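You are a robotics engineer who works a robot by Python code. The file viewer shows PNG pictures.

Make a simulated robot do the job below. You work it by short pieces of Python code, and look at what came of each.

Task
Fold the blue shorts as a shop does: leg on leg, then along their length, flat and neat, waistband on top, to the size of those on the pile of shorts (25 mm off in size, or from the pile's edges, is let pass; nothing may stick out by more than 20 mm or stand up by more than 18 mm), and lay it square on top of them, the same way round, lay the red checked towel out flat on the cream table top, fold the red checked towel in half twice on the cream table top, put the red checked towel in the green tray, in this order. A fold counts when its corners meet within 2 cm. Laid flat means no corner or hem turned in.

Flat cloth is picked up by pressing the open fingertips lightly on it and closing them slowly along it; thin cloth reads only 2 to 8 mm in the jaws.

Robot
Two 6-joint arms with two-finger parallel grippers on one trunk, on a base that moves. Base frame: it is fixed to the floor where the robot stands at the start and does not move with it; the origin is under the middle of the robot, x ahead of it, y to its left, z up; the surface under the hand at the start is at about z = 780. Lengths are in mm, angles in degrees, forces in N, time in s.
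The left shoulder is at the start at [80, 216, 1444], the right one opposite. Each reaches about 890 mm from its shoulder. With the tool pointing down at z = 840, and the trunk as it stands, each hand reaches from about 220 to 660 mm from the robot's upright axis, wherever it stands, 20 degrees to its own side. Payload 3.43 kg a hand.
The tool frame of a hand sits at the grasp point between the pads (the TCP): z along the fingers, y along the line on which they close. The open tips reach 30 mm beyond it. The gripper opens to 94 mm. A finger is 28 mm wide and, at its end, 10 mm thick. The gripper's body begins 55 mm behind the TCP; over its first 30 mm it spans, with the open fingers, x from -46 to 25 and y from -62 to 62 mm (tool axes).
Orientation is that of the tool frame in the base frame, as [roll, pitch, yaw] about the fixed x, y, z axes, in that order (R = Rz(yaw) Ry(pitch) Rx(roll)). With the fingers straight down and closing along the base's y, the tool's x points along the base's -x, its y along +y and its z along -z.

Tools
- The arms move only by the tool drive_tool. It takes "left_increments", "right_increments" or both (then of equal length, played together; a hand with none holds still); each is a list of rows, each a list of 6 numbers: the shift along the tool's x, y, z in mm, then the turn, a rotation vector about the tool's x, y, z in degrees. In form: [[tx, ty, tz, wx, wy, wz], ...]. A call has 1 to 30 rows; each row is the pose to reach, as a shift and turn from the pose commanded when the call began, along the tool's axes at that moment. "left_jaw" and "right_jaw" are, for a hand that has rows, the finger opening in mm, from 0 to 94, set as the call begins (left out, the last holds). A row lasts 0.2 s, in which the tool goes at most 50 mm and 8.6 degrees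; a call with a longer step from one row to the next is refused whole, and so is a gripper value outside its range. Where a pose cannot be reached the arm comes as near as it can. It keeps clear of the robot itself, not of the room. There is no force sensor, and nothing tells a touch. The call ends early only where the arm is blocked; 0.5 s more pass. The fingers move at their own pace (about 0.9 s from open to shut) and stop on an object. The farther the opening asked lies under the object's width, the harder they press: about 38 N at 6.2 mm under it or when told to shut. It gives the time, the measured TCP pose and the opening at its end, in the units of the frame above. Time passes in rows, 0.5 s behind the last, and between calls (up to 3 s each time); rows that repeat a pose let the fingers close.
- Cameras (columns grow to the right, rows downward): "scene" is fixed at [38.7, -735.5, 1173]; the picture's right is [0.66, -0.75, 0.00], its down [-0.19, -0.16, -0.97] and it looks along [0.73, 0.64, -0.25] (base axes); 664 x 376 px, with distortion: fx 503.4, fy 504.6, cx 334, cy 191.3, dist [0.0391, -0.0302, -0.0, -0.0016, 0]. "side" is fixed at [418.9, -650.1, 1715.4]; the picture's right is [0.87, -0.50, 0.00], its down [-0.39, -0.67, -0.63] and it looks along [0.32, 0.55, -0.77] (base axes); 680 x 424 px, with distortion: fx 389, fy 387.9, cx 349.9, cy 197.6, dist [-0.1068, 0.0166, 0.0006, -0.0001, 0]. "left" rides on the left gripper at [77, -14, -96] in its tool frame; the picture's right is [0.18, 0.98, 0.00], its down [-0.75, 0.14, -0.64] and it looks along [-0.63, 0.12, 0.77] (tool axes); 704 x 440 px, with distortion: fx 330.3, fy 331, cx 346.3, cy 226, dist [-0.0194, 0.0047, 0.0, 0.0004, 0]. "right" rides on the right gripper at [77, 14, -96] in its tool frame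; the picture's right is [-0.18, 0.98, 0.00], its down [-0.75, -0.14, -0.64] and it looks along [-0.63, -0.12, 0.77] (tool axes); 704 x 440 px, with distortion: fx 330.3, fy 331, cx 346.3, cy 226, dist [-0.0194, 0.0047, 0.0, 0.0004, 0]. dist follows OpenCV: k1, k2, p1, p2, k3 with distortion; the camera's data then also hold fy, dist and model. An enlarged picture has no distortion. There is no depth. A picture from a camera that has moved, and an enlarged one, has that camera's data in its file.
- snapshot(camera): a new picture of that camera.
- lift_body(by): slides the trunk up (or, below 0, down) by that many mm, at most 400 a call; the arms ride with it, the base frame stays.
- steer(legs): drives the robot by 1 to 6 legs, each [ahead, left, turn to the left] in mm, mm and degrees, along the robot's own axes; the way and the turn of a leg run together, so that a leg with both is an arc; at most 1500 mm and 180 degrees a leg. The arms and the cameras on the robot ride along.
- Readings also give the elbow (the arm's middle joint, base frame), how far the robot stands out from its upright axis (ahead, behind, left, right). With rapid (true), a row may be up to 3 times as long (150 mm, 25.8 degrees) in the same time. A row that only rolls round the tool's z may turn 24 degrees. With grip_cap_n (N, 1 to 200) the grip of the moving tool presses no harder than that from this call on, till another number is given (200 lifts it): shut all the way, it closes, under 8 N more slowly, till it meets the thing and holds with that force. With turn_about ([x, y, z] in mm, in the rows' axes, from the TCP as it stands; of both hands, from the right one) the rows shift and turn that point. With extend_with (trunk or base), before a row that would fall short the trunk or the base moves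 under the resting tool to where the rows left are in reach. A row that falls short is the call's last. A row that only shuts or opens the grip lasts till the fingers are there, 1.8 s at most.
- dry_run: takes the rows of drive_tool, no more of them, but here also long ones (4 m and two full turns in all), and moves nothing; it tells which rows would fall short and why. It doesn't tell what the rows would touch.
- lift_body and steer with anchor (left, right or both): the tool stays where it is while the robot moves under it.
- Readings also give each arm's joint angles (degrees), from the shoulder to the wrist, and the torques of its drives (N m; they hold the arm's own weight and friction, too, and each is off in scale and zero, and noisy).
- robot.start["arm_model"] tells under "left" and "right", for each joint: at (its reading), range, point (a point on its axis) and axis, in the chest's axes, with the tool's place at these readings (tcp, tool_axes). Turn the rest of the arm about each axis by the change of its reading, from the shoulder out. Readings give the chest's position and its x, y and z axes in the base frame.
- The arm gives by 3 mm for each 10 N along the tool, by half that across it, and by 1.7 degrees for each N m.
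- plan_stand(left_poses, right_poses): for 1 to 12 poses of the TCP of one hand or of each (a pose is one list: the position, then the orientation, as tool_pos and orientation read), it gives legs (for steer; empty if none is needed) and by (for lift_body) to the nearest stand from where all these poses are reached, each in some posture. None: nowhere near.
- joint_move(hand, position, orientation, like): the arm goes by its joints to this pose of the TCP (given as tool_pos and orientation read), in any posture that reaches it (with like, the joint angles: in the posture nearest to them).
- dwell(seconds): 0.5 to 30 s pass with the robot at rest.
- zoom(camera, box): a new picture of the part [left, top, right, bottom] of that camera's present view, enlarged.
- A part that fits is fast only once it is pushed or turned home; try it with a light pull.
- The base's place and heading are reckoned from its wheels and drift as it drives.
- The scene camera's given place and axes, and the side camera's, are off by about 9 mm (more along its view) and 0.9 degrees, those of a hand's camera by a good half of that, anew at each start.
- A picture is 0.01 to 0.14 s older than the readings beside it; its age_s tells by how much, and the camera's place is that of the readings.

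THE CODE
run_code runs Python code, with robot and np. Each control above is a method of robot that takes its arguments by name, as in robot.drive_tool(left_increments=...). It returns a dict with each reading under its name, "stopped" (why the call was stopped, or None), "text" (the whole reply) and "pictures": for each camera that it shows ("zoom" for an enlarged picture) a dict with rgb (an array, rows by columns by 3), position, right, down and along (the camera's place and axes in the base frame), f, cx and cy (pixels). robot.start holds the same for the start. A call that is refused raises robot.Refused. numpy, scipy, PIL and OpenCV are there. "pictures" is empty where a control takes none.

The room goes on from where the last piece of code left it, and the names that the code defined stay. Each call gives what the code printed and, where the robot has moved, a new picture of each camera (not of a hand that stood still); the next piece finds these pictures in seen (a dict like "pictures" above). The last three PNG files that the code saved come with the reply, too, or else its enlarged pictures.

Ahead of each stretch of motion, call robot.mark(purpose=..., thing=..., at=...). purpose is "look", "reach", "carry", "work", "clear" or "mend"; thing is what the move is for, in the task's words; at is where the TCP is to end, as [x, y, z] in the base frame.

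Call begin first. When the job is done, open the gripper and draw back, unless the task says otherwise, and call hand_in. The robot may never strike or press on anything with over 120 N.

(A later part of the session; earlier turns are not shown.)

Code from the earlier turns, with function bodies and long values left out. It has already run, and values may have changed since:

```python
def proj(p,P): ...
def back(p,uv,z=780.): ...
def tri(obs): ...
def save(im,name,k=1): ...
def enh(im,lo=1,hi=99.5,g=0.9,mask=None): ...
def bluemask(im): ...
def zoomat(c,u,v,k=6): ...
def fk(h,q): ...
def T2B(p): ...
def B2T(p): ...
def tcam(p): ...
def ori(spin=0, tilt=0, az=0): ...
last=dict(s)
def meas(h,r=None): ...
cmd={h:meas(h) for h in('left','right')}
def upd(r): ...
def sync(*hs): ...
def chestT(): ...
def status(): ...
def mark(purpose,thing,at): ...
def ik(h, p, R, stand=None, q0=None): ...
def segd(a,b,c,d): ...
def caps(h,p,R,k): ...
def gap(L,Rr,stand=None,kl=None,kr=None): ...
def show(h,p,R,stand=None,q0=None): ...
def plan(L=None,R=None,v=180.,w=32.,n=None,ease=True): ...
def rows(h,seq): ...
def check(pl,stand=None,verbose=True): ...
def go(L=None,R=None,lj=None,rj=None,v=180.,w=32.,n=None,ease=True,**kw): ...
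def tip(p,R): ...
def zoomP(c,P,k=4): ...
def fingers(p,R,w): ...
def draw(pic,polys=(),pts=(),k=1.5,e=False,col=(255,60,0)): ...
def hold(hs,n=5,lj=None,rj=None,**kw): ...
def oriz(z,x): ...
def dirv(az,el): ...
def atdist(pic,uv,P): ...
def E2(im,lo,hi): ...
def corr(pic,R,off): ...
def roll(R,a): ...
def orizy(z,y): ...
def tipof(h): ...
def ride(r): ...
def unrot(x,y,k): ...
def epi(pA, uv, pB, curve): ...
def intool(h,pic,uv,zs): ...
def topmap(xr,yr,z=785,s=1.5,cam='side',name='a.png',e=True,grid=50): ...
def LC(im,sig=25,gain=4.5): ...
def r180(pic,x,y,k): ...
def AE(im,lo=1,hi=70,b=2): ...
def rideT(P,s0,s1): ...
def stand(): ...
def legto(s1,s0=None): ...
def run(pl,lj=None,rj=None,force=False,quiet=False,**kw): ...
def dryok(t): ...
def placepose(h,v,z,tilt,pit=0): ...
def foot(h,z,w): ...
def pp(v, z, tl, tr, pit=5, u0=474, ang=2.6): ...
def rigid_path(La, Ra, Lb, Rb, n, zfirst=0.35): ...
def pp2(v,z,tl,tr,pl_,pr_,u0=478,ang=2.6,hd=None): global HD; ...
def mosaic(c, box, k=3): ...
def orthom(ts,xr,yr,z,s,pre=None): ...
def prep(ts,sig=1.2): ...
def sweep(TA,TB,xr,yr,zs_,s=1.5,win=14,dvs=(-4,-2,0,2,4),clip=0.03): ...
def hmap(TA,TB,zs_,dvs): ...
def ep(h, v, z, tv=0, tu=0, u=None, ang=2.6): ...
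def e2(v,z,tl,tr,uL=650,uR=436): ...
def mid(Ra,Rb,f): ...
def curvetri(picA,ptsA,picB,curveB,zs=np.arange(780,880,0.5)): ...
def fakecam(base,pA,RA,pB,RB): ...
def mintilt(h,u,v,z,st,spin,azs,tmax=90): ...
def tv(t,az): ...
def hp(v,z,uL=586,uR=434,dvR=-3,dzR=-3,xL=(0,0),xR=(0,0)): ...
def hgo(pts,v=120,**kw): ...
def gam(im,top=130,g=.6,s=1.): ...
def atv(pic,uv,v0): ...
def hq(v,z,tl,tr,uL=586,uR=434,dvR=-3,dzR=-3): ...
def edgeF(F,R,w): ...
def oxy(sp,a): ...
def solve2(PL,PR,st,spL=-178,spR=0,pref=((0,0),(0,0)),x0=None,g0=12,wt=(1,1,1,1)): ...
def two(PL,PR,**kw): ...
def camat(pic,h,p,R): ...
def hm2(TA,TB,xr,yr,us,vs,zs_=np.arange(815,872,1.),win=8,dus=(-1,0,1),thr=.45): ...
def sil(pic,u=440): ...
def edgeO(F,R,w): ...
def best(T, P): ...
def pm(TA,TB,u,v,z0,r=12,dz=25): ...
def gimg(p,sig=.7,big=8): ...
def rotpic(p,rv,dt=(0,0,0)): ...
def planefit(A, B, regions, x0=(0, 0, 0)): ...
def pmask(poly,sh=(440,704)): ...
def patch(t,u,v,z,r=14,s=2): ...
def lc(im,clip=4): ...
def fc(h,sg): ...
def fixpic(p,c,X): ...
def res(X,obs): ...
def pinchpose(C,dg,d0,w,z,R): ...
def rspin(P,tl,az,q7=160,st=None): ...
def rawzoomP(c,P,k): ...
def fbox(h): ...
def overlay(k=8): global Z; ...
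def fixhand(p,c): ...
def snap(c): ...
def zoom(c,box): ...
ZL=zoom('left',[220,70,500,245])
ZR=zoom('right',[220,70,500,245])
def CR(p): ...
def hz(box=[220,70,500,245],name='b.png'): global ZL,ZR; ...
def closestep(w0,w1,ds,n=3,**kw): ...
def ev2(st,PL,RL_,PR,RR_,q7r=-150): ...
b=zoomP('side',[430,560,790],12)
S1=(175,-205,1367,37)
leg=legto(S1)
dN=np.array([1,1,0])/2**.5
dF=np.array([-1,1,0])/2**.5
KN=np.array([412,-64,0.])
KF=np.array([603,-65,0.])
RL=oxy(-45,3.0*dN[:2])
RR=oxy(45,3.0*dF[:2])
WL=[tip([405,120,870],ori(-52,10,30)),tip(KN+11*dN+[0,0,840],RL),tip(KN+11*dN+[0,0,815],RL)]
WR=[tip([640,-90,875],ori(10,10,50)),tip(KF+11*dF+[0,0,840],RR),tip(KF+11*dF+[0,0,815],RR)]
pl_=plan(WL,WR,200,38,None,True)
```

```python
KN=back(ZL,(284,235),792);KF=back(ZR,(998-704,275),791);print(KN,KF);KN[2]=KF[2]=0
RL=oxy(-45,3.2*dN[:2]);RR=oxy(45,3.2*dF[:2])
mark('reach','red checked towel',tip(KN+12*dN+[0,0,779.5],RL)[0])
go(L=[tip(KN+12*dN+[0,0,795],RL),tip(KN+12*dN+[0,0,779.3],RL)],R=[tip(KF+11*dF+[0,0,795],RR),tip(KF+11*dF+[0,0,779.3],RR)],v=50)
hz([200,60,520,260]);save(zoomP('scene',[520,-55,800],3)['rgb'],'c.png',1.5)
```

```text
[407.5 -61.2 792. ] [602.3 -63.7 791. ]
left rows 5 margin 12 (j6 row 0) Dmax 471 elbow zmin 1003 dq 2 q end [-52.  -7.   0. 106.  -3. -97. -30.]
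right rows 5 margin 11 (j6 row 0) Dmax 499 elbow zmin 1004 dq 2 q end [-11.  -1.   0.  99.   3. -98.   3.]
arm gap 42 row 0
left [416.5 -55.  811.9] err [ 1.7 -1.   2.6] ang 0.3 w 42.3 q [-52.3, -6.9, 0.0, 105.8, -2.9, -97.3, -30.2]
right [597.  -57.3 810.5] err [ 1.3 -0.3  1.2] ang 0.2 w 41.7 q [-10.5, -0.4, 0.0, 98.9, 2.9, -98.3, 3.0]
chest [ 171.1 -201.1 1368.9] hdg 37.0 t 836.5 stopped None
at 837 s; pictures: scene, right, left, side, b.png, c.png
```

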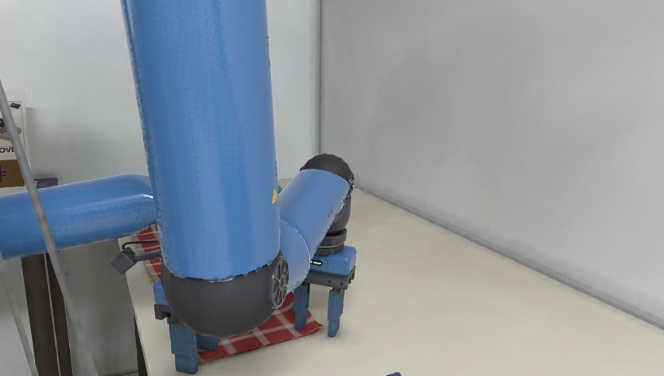

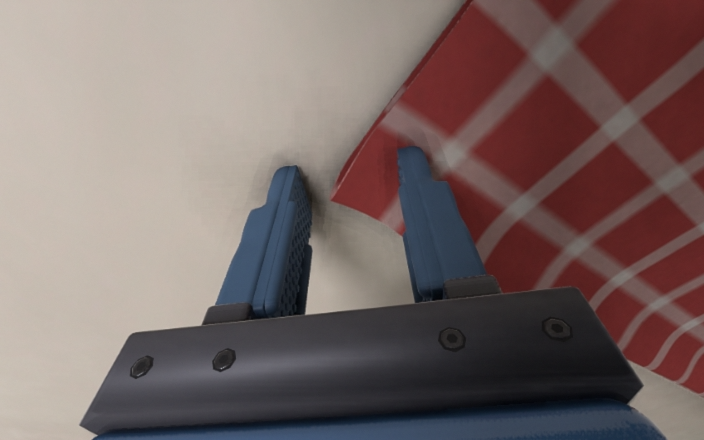

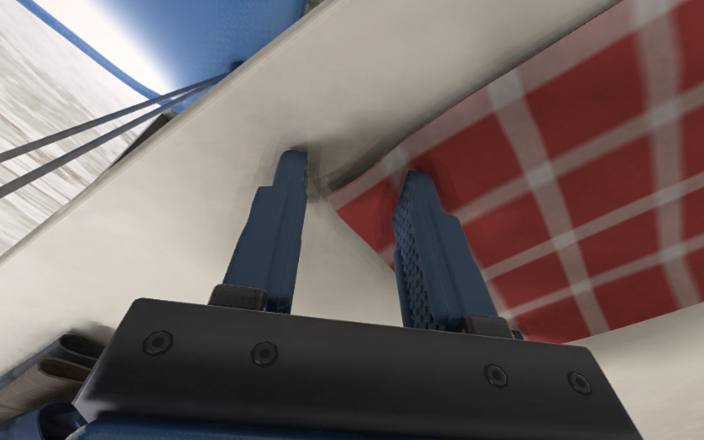

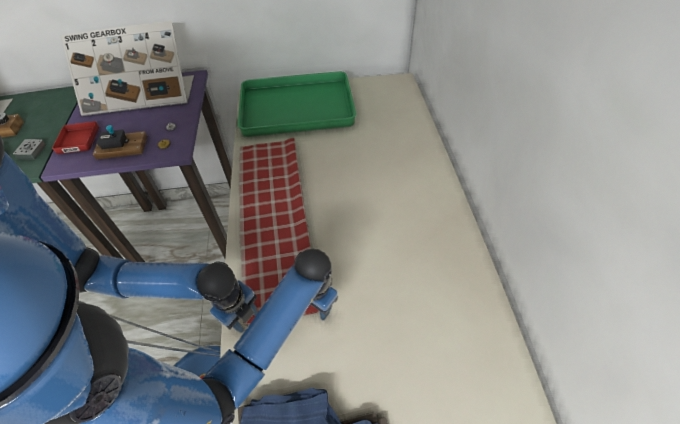

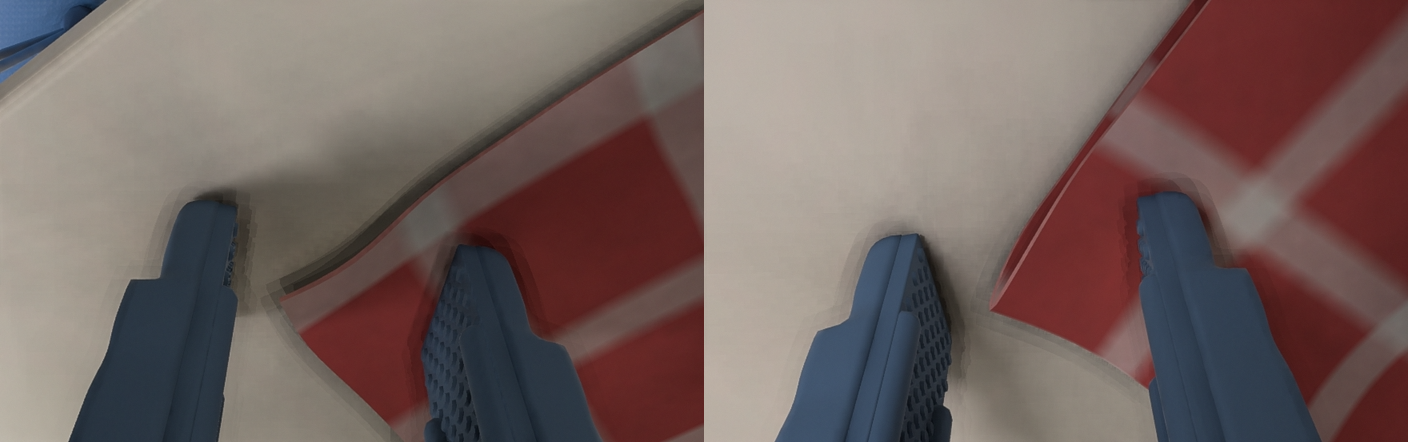

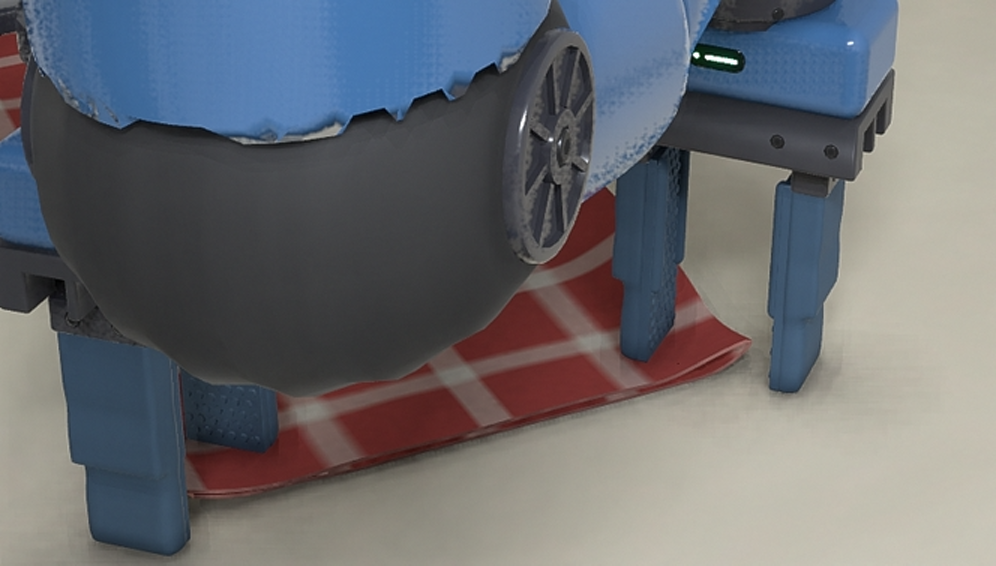

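```python
tl,tr=tipof('left'),tipof('right')
f_=lambda i:min(17.,2.3*i)
pl_={'left':[tip(tl+dN*f_(i)+[0,0,0.3],RL) for i in range(9)],'right':[tip(tr+dF*f_(i)+[0,0,-.3],RR) for i in range(9)]}
run(pl_,lj=0,rj=0,grip_cap_n=7.5,quiet=True);status()
hz([200,60,520,260]);save(zoomP('scene',[520,-55,800],3)['rgb'],'c.png',1.5)
```

```text
left [426.4 -43.2 812.7] err [-0.4 -1.3  3.1] ang 0.2 w 1.6 q [-49.8, -5.6, 0.0, 104.6, -2.8, -97.3, -32.8]
right [584.6 -44.4 812. ] err [0.9 0.6 3. ] ang 0.5 w 2.4 q [-13.2, -0.1, 0.0, 98.7, 3.0, -98.3, 5.3]
chest [ 170.9 -201.7 1368.6] hdg 37.0 t 841.8 stopped None
at 842 s; pictures: scene, right, left, side, b.png, c.png
```

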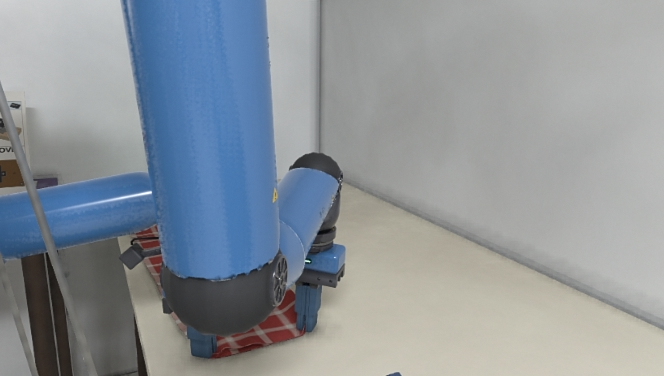

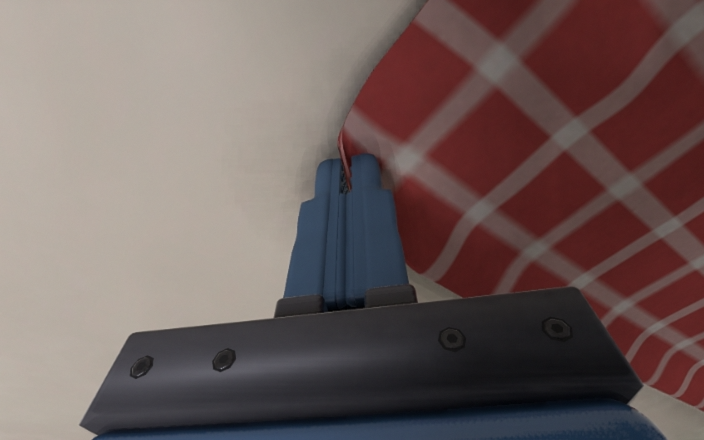

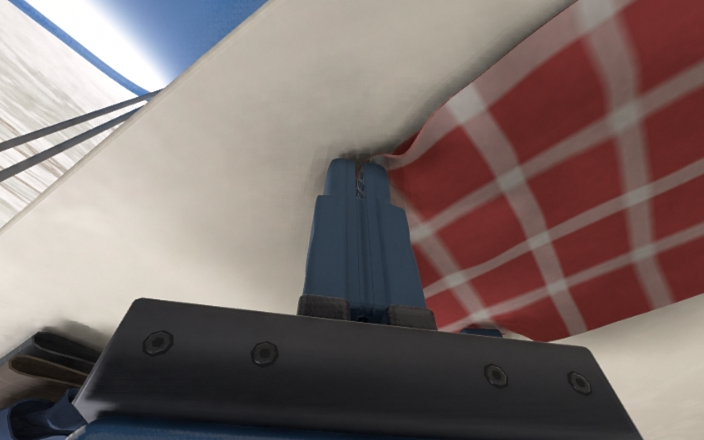

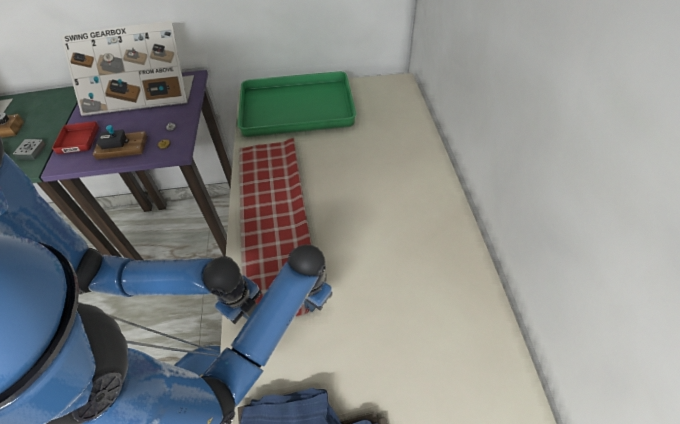

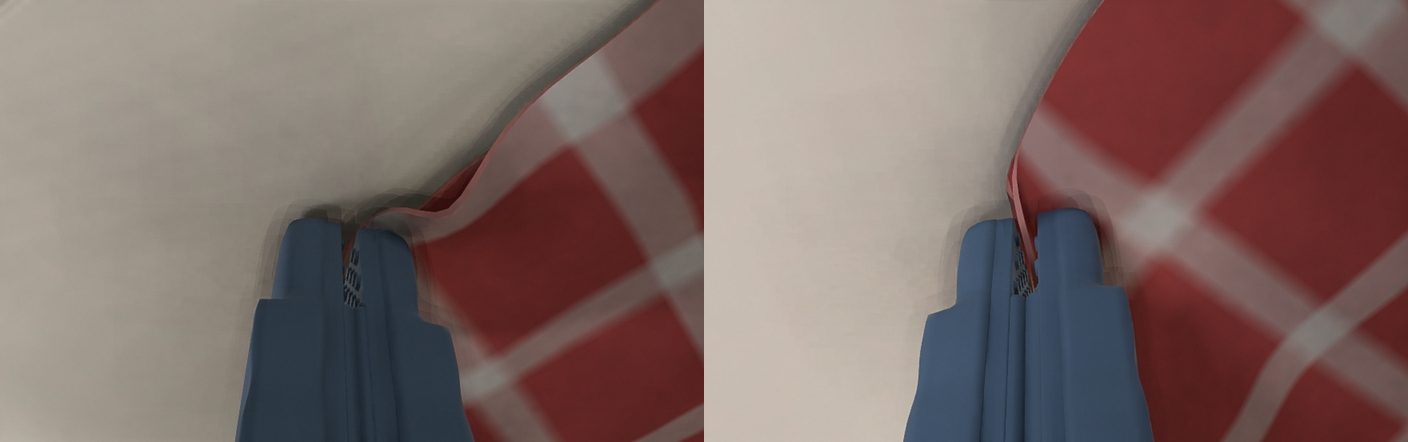

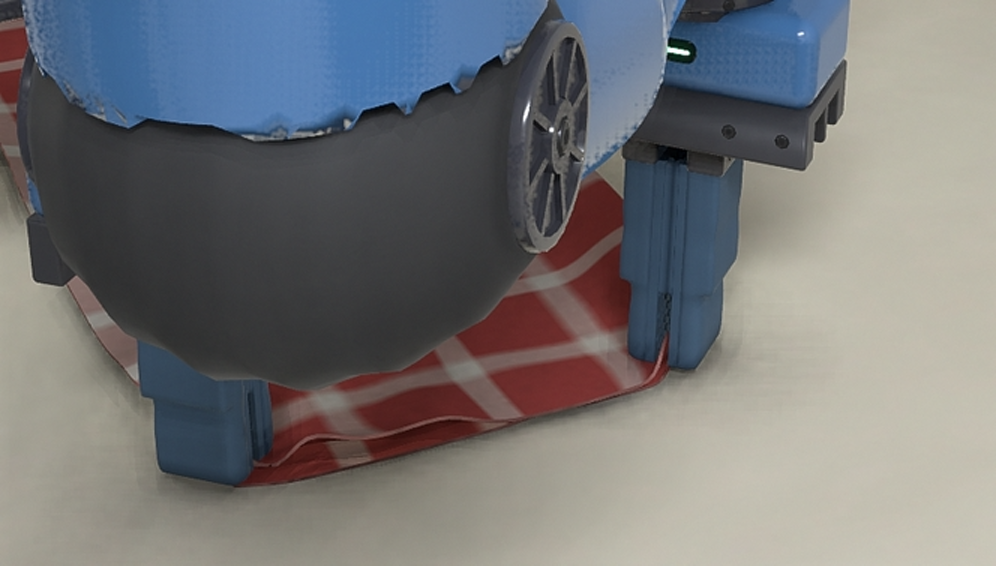

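```python
status()
a=snap('left'); b=snap('right'); c=snap('side'); d=snap('scene')
save(np.hstack([a['rgb'],b['rgb']]),'a.png')
save(c['rgb'],'c.png')
```

```text
left [426.4 -43.2 812.7] err [-0.4 -1.3  3.1] ang 0.2 w 1.6 q [-49.8, -5.6, 0.0, 104.6, -2.8, -97.3, -32.8]
right [584.6 -44.4 812. ] err [0.9 0.6 3. ] ang 0.5 w 2.4 q [-13.2, -0.1, 0.0, 98.7, 3.0, -98.3, 5.3]
chest [ 170.9 -201.7 1368.6] hdg 37.0 t 841.8 stopped None
at 842 s; pictures: a.png, c.png
```

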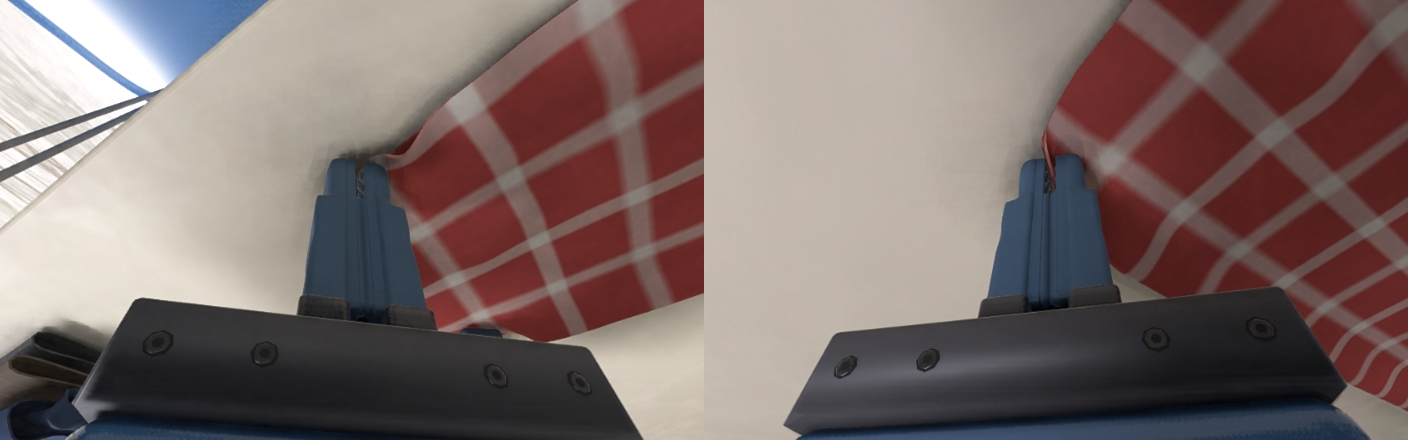

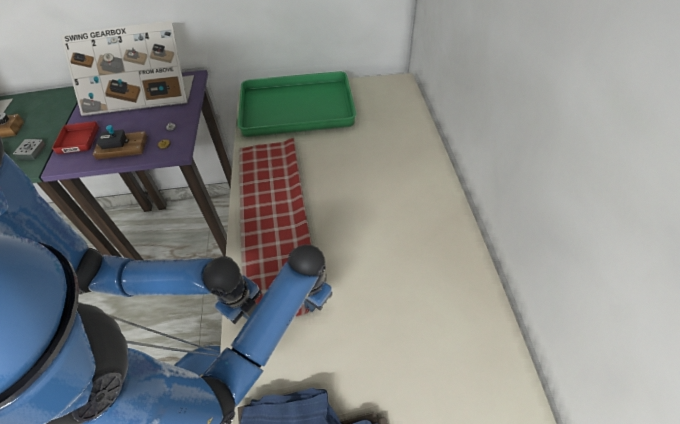

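```python
hz([300,110,460,210])
z=zoomP('scene',[450,-40,790],6) if True else None
save(z['rgb'],'c.png')
```

```text
at 842 s; pictures: b.png, c.png
```

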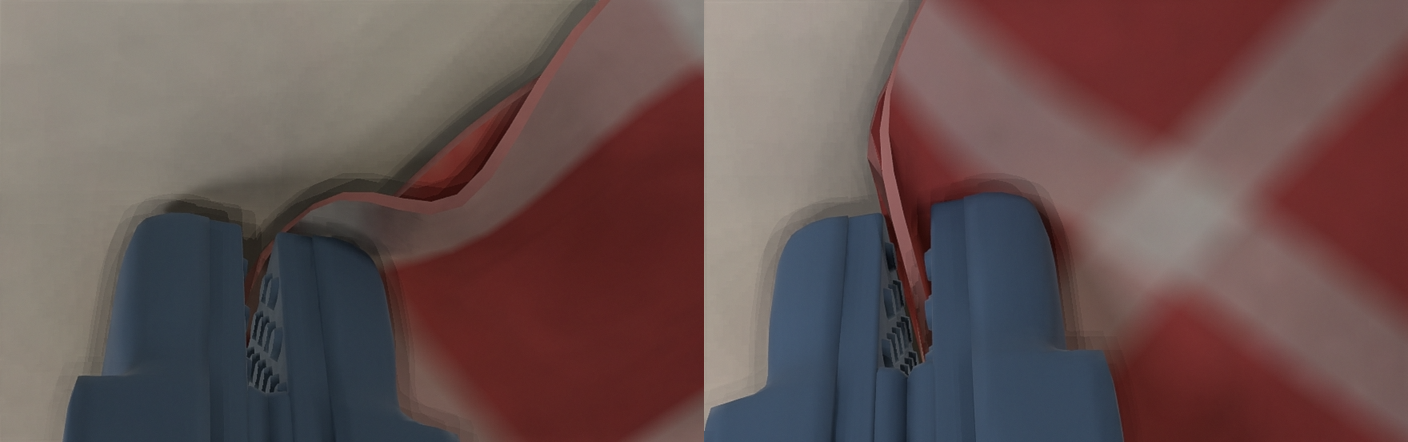

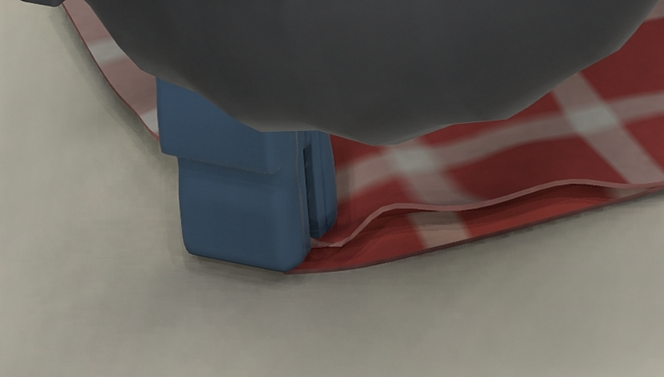

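```python
print(tipof('left'),tipof('right'))
P=tipof('left')+np.array([2,4,20.])
mark('work','fold the red checked towel (second fold)',tip(P,RL)[0])
pl={'left':[cmd['left']]*2+plan([tip(P,RL)],None,v=40)['left']}
pl['right']=[cmd['right']]*len(pl['left'])
run(pl,lj=0,rj=0,grip_cap_n=200)
hz([280,90,480,215])
z=zoomP('scene',[440,-40,795],6);save(z['rgb'],'c.png')
```

```text
[428.  -40.7 779.6] [582.5 -43.9 779. ]
left rows 6 margin 15 (j6 row 5) Dmax 479 elbow zmin 1005 dq 1 q end [ -49.   -5.    0.  107.   -3. -100.  -34.]
right rows 6 margin 17 (j6 row 0) Dmax 503 elbow zmin 1006 dq 1 q end [-13.  -0.   0.  98.   3. -98.   6.]
arm gap 31 row 0
left [430.  -39.  828.8] err [ 1.2 -1.1 -0.8] ang 0.3 w 1.7 q [-48.8, -5.3, 0.0, 107.4, -2.8, -100.2, -34.0]
right [584.6 -44.6 812. ] err [0.8 0.5 3. ] ang 0.4 w 2.4 q [-13.1, -0.3, 0.0, 99.0, 3.1, -98.1, 5.7]
chest [ 171.6 -201.2 1368.6] hdg 37.0 t 844.2 stopped None
at 844 s; pictures: scene, left, side, b.png, c.png
```

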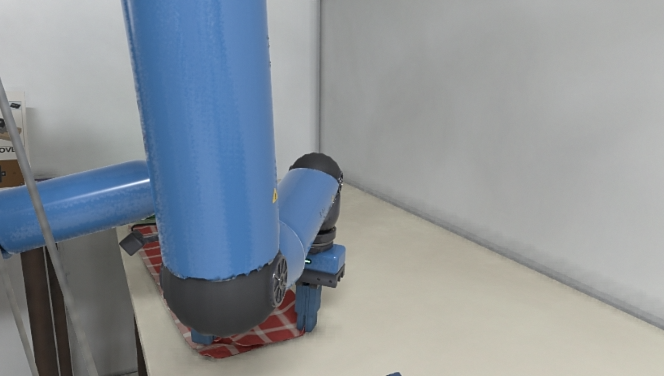

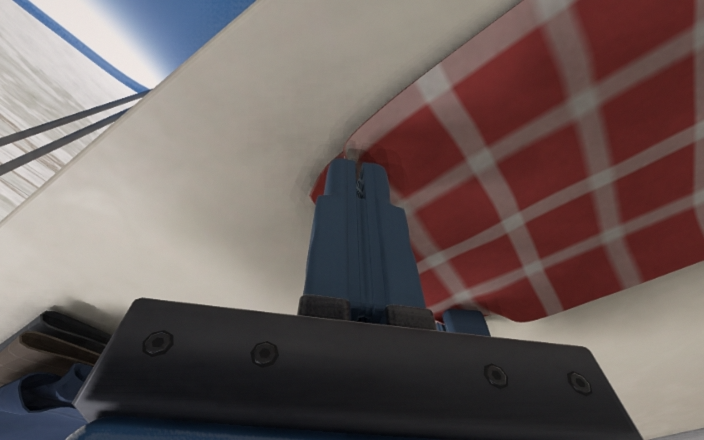

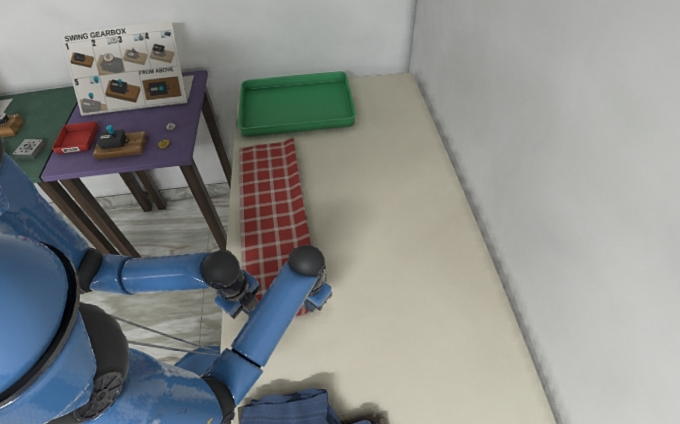

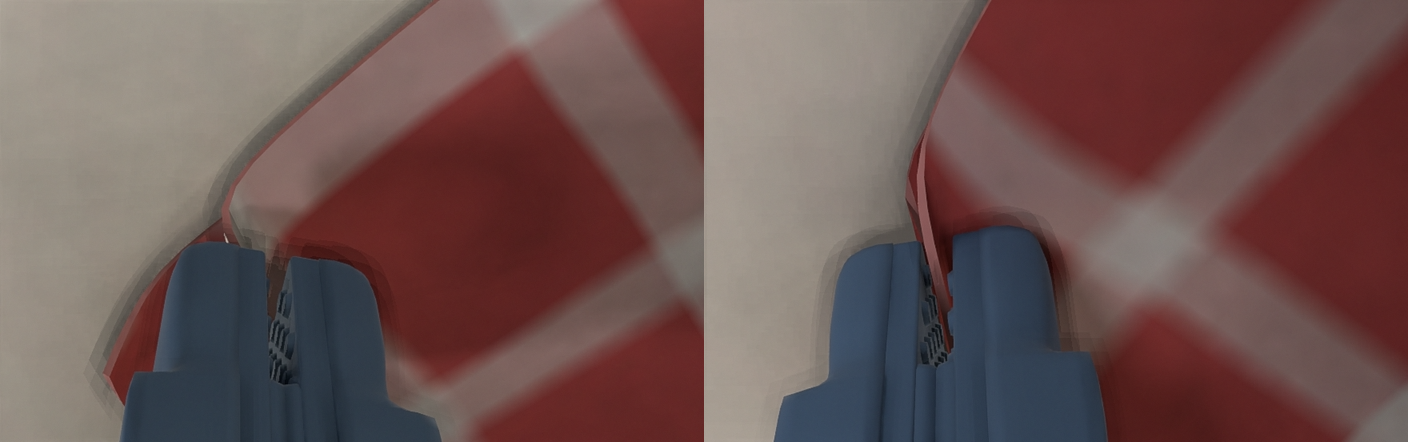

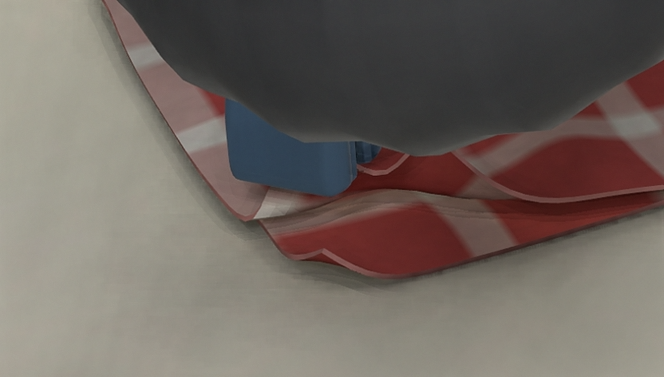

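```python
print(tri([(z,(322,252)),(ZL,(105,372))]))
for uv in [(297,258),(378,277),(500,251),(640,217),(258,222),(160,112)]: print(uv,np.round(back(z,uv,781)))
for uv in [(130,305),(215,228),(238,185),(430,3)]: print(uv,np.round(back(ZL,uv,782)))
z2=zoomP('side',[430,-30,790],6);save(z2['rgb'],'a.png')
```

```text
(array([428.6, -60.5, 791.3]), [3.0, 3.0])
(297, 258) [430. -41. 781.]
(378, 277) [444. -58. 781.]
(500, 251) [472. -60. 781.]
(640, 217) [507. -61. 781.]
(258, 222) [425. -22. 781.]
(160, 112) [416.  40. 781.]
(130, 305) [423. -54. 782.]
(215, 228) [421. -38. 782.]
(238, 185) [418. -32. 782.]
(430, 3) [412.  -1. 782.]
at 844 s; pictures: a.png
```

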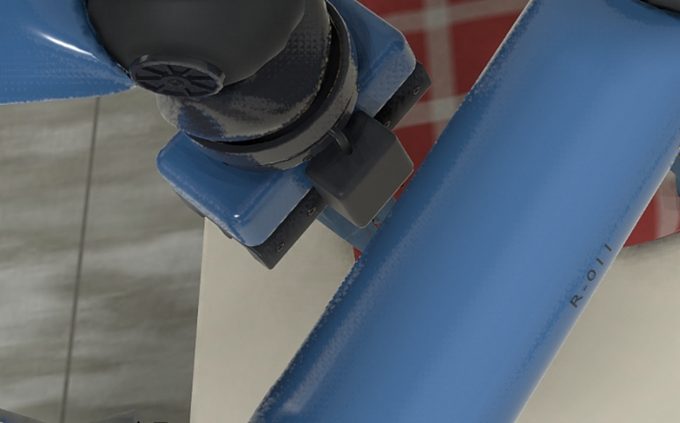

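```python
RL=oxy(-45,5.0*dN[:2])
P=np.array([427.5,-49,799.])
mark('mend','red checked towel: pinch both plies of the near corner',tip(P,RL)[0])
go([tip(P,RL)],None,lj=48,v=30,n=4)
hz([240,90,480,240])
z=zoomP('scene',[440,-40,795],6);save(z['rgb'],'c.png')
```

```text
left rows 4 margin 15 (j6 row 0) Dmax 464 elbow zmin 1005 dq 1 q end [-52.  -6.   0. 108.  -4. -99. -31.]
arm gap 29 row 3
left [425.2 -51.4 827.9] err [-0.4 -0.6 -1. ] ang 0.2 w 47.8 q [-52.0, -5.9, 0.0, 107.8, -4.3, -99.3, -30.9]
right [584.6 -44.6 812. ] err [0.8 0.5 3. ] ang 0.4 w 2.4 q [-13.1, -0.3, 0.0, 99.0, 3.1, -98.1, 5.7]
chest [ 171.6 -201.2 1368.6] hdg 37.0 t 845.5 stopped None
at 845 s; pictures: scene, left, side, b.png, c.png
```

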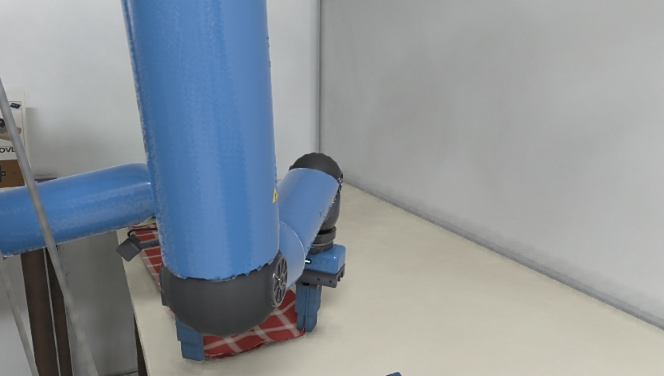

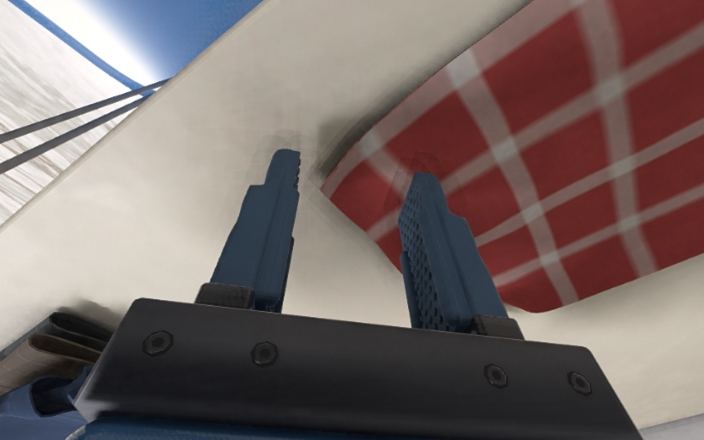

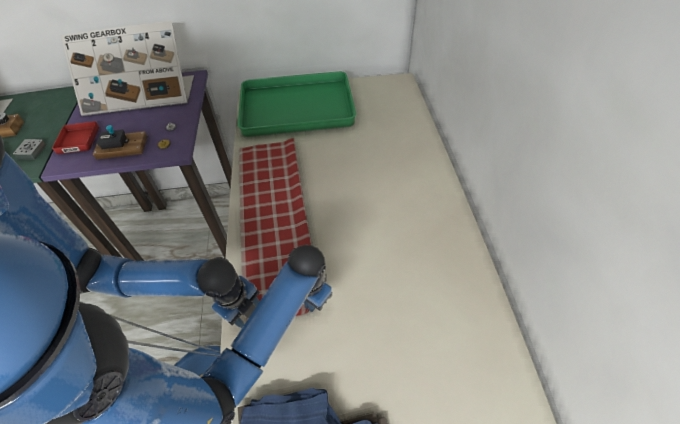

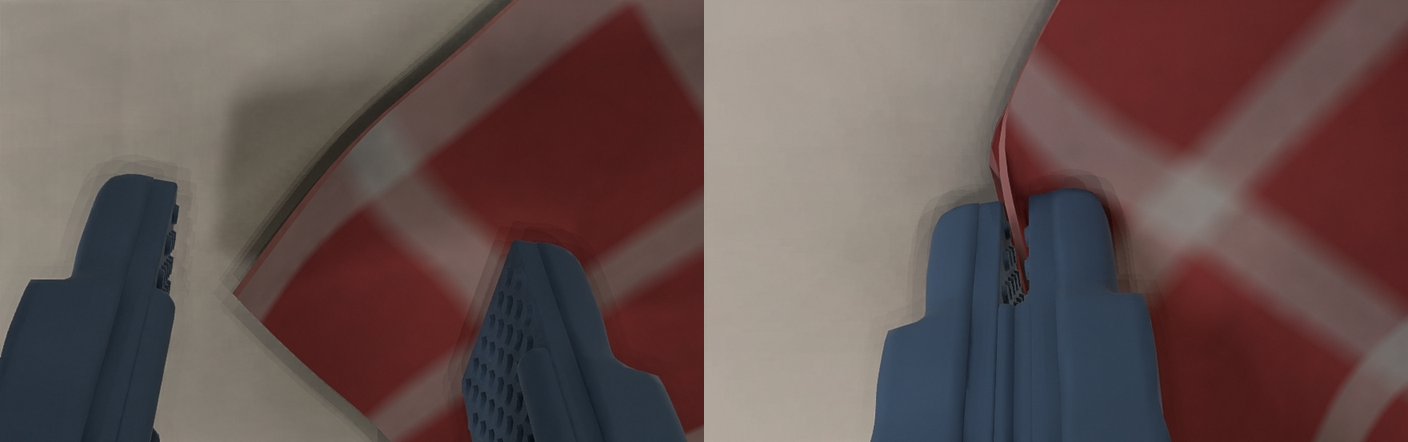

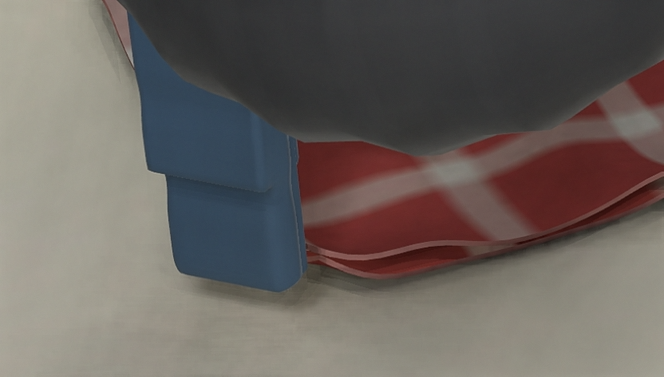

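```python
for zz_ in (785,790,795,800): print(np.round(back(ZL,(235,292),zz_)))
P=np.array([429.5,-49.5,779.5])
go([tip(P,RL)],None,v=35)
hz([240,90,480,240])
z=zoomP('scene',[440,-40,795],6);save(z['rgb'],'c.png')
```

```text
[428. -68. 785.]
[425. -66. 790.]
[422. -64. 795.]
[419. -62. 800.]
left rows 4 margin 16 (j6 row 0) Dmax 478 elbow zmin 1005 dq 1 q end [-52.  -6.   0. 104.  -4. -96. -30.]
arm gap 25 row 3
left [427.2 -51.6 812.9] err [-0.4 -0.3  3.5] ang 0.2 w 47.8 q [-51.8, -5.6, 0.0, 104.5, -3.9, -96.5, -30.9]
right [584.5 -44.6 812. ] err [0.8 0.4 3. ] ang 0.6 w 2.4 q [-13.1, -0.3, 0.0, 98.9, 3.1, -98.0, 5.7]
chest [ 170.9 -201.4 1368.8] hdg 37.0 t 846.5 stopped None
at 847 s; pictures: scene, left, side, b.png, c.png
```

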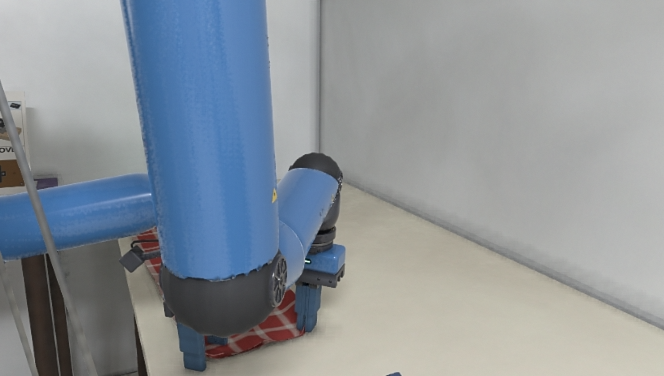

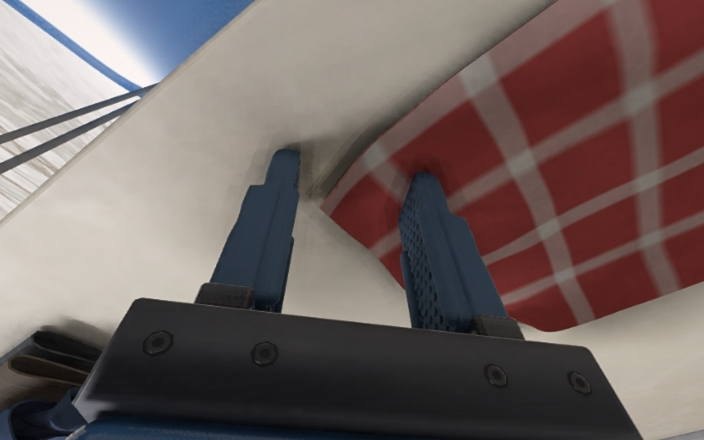

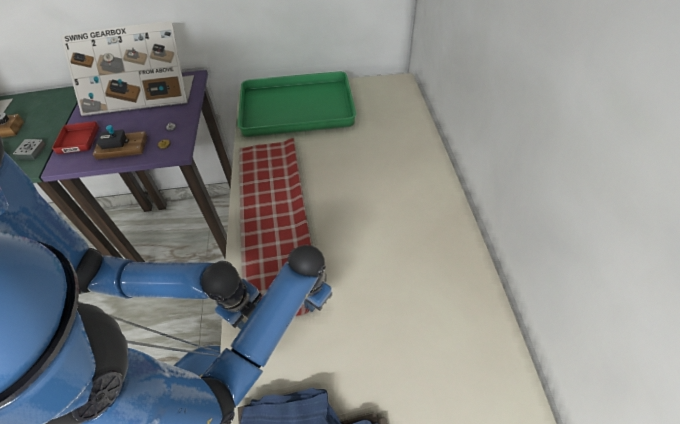

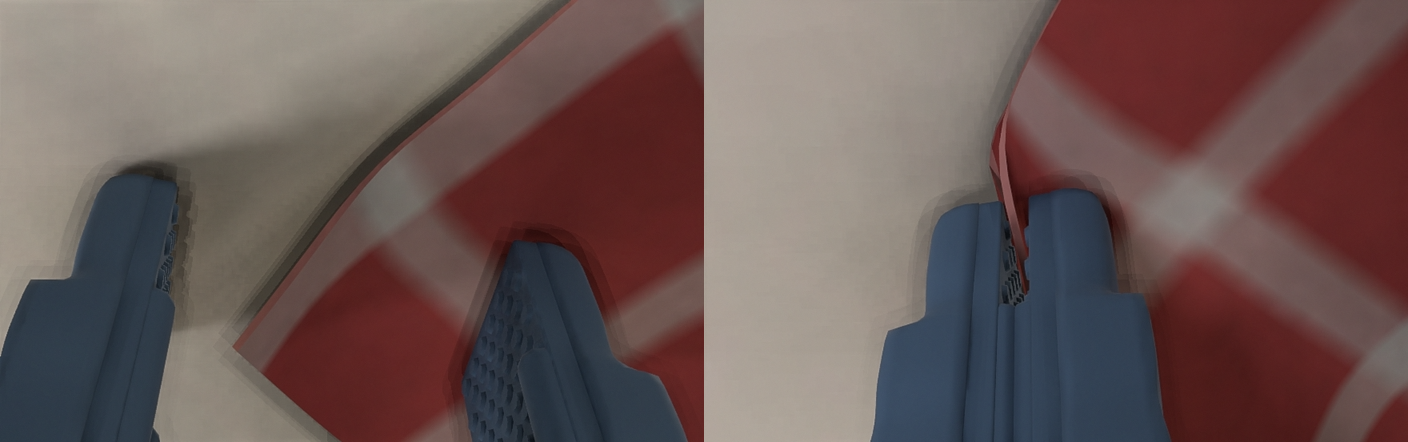

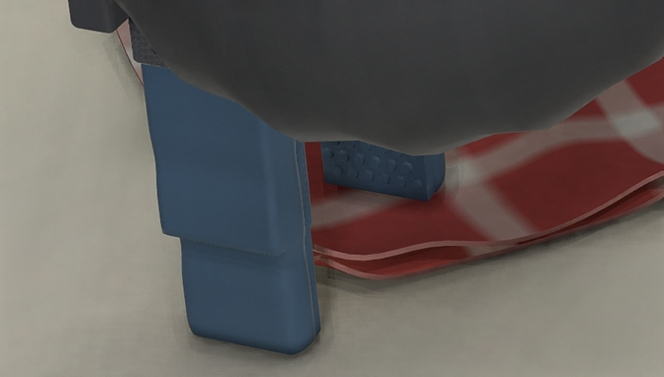

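```python
P0=tipof('left')
pl={'left':[tip(P0+dN*x,RL) for x in (1,4,7.5,11,12)]}
run(pl,lj=24,quiet=True,grip_cap_n=7.5);status()
hz([240,90,480,240])
z=zoomP('scene',[440,-40,795],6);save(z['rgb'],'c.png')
```

```text
left [434.4 -44.7 812.8] err [-1.7 -1.9  3.4] ang 0.7 w 37.6 q [-50.0, -4.7, 0.0, 103.5, -3.6, -96.5, -32.7]
right [584.5 -44.6 812. ] err [0.8 0.4 3. ] ang 0.5 w 2.4 q [-13.1, -0.3, 0.0, 98.9, 3.1, -98.0, 5.7]
chest [ 170.9 -201.7 1368.6] hdg 37.0 t 848.0 stopped None
at 848 s; pictures: scene, left, side, b.png, c.png
```

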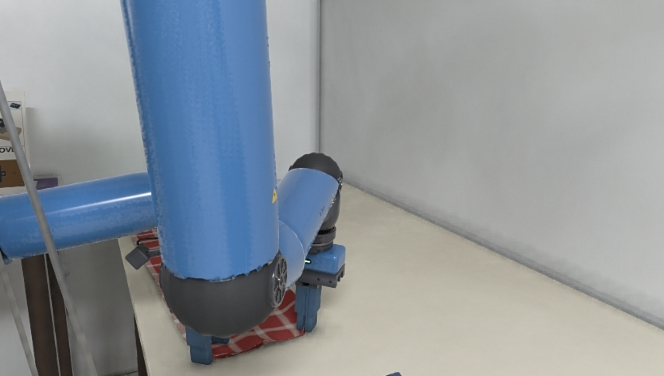

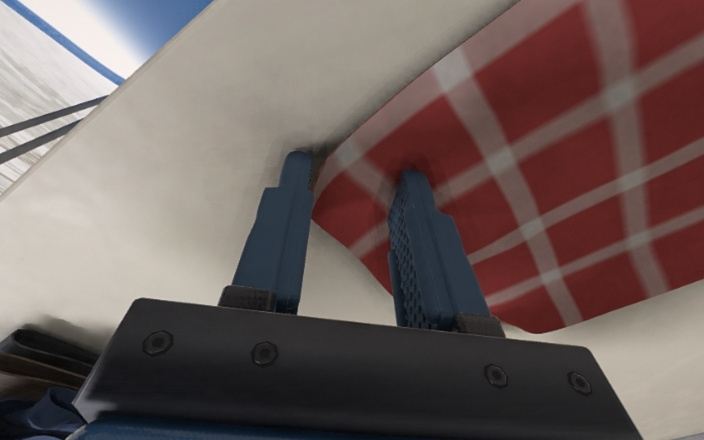

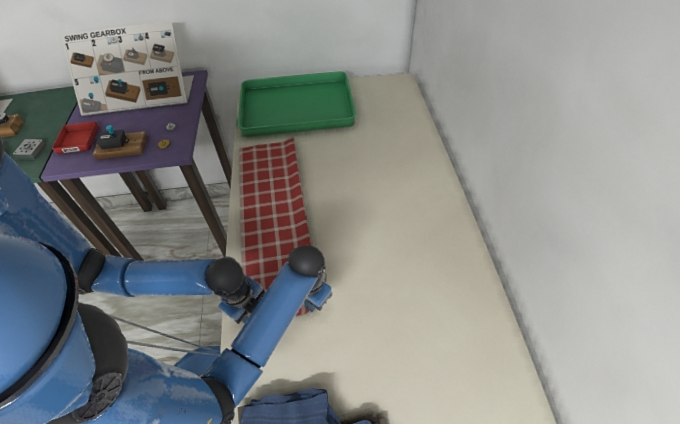

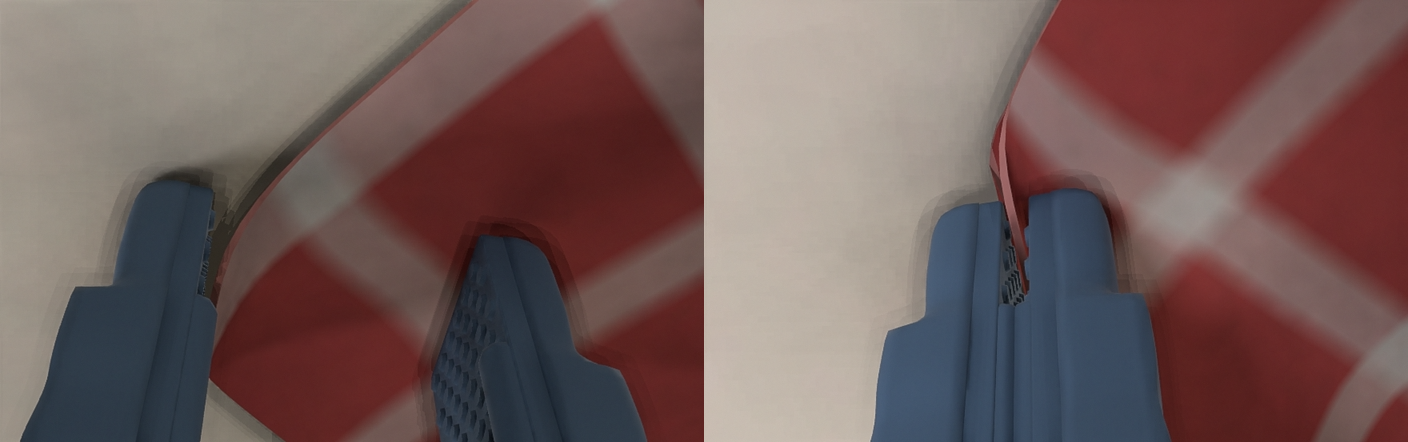

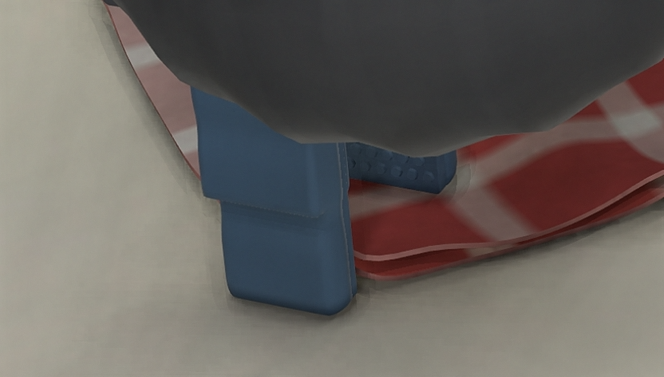

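```python
ZL=zoom('left',[280,130,440,260]);save(gam(ZL['rgb'],0.6) if 'gam' in globals() else ZL['rgb'],'a.png')
z2=zoomP('side',[430,-40,790],6);save(z2['rgb'],'b.png')
r_=snap('right');print(proj(r_,np.array([[425,-55,785.]])))
print(last['left'] if 'left' in last else last.keys())
```

```text
[[-10000. -10000.]]
dict_keys(['stopped', 'text', 'time', 'left_tool_pos', 'left_orientation', 'left_width', 'left_joint angles', 'left_joint torques', 'left_elbow', 'right_tool_pos', 'right_orientation', 'right_width', 'right_joint angles', 'right_joint torques', 'right_elbow', 'trunk travel left (down, up)', 'robot x, y, heading', 'stands out', 'chest position', 'chest axes', 'pictures', 'arm_model', "right joints allow a turn about the tool's z of", "left joints allow a turn about the tool's z of", 'right hand out of reach, approached as far as the arm can'])
at 848 s; pictures: a.png, b.png
```

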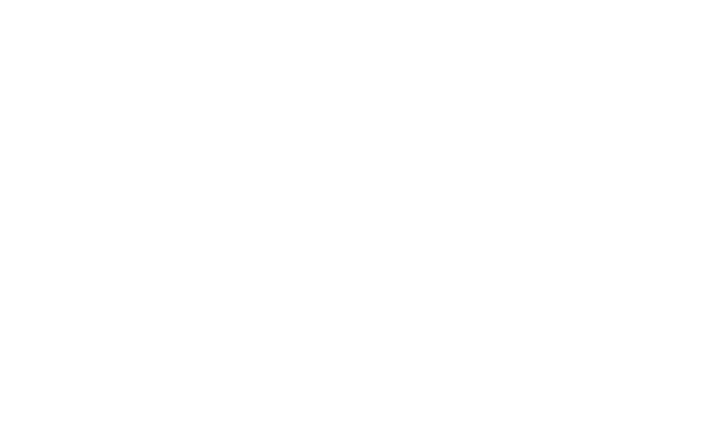

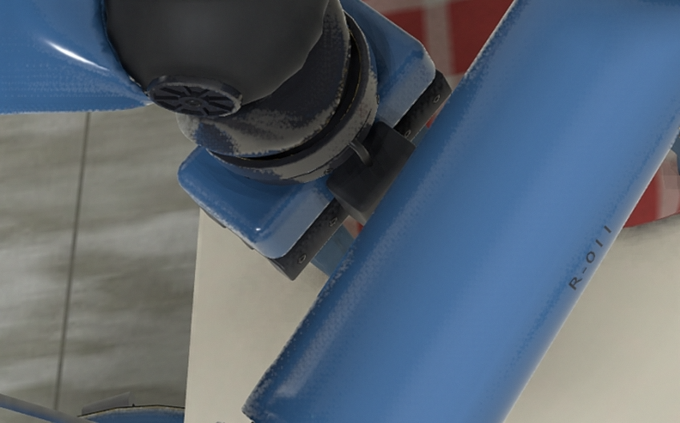

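```python
ZL=zoom('left',[270,130,430,250]);save(np.clip(ZL['rgb'].astype(float)*1.7,0,255).astype(np.uint8),'a.png')
print(last['text'])
```

```text
time: 848.0
left_tool_pos: [386.0, -204.2, 812.8]
left_orientation: [175.6, 0.3, 112.8]
left_width: 37.6
left_joint angles: [-50.0, -4.7, 0.0, 103.5, -3.6, -96.5, -32.7]
left_joint torques: [2.35, 8.65, 0.8, 7.92, -2.25, 1.3, 0.05]
left_elbow: [112.3, -25.6, 1002.4]
right_tool_pos: [525.2, -260.3, 812.0]
right_orientation: [176.9, 0.4, -157.2]
right_width: 2.4
right_joint angles: [-13.1, -0.3, 0.0, 98.9, 3.1, -98.0, 5.7]
right_joint torques: [-0.42, 5.27, 0.32, 3.42, 0.07, -0.03, 0.25]
right_elbow: [248.4, -422.8, 1004.3]
left joints allow a turn about the tool's z of: [140.0, -200.0]
trunk travel left (down, up): [-699.0, 141.0]
robot x, y, heading: [86.9, -247.7, 14.9]
stands out: [472.0, 405.0, 354.0, 363.0]
chest position: [82.9, -251.0, 1368.6]
chest axes: [[0.966, 0.2584, 0.0016], [-0.2584, 0.966, -0.0001], [-0.0016, -0.0003, 1.0]]
at 848 s; pictures: a.png
```

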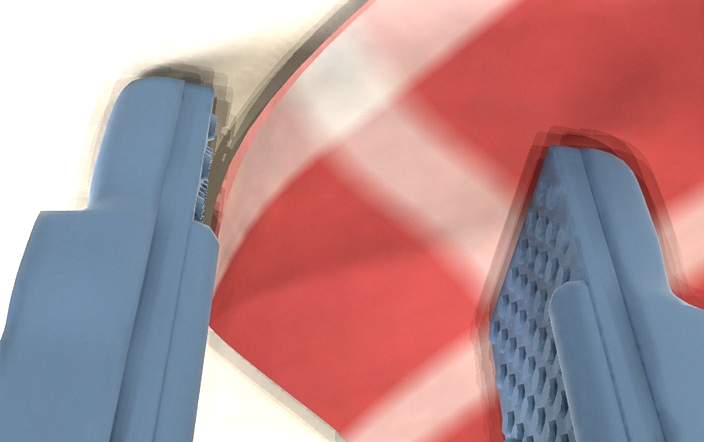

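```python
P0=tipof('left')+np.array([0,0,1.3])-dN*1.5
pl={'left':[tip(P0+dN*x,RL) for x in (0,0,1.5,3.5,5.5,7)]}
run(pl,lj=18,quiet=True,grip_cap_n=7.9);status()
hz([240,90,480,240])
z=zoomP('scene',[440,-40,795],6);save(z['rgb'],'c.png')
```

```text
left [441.3 -40.3 811.3] err [ 1.3 -1.3  0.6] ang 0.1 w 16.1 q [-49.4, -4.3, 0.0, 103.0, -4.2, -96.1, -33.1]
right [584.6 -44.6 812. ] err [0.8 0.5 3. ] ang 0.4 w 2.4 q [-13.1, -0.3, 0.0, 99.0, 3.1, -98.1, 5.7]
chest [ 171.5 -201.2 1368.6] hdg 37.0 t 849.7 stopped None
at 850 s; pictures: scene, left, side, b.png, c.png
```

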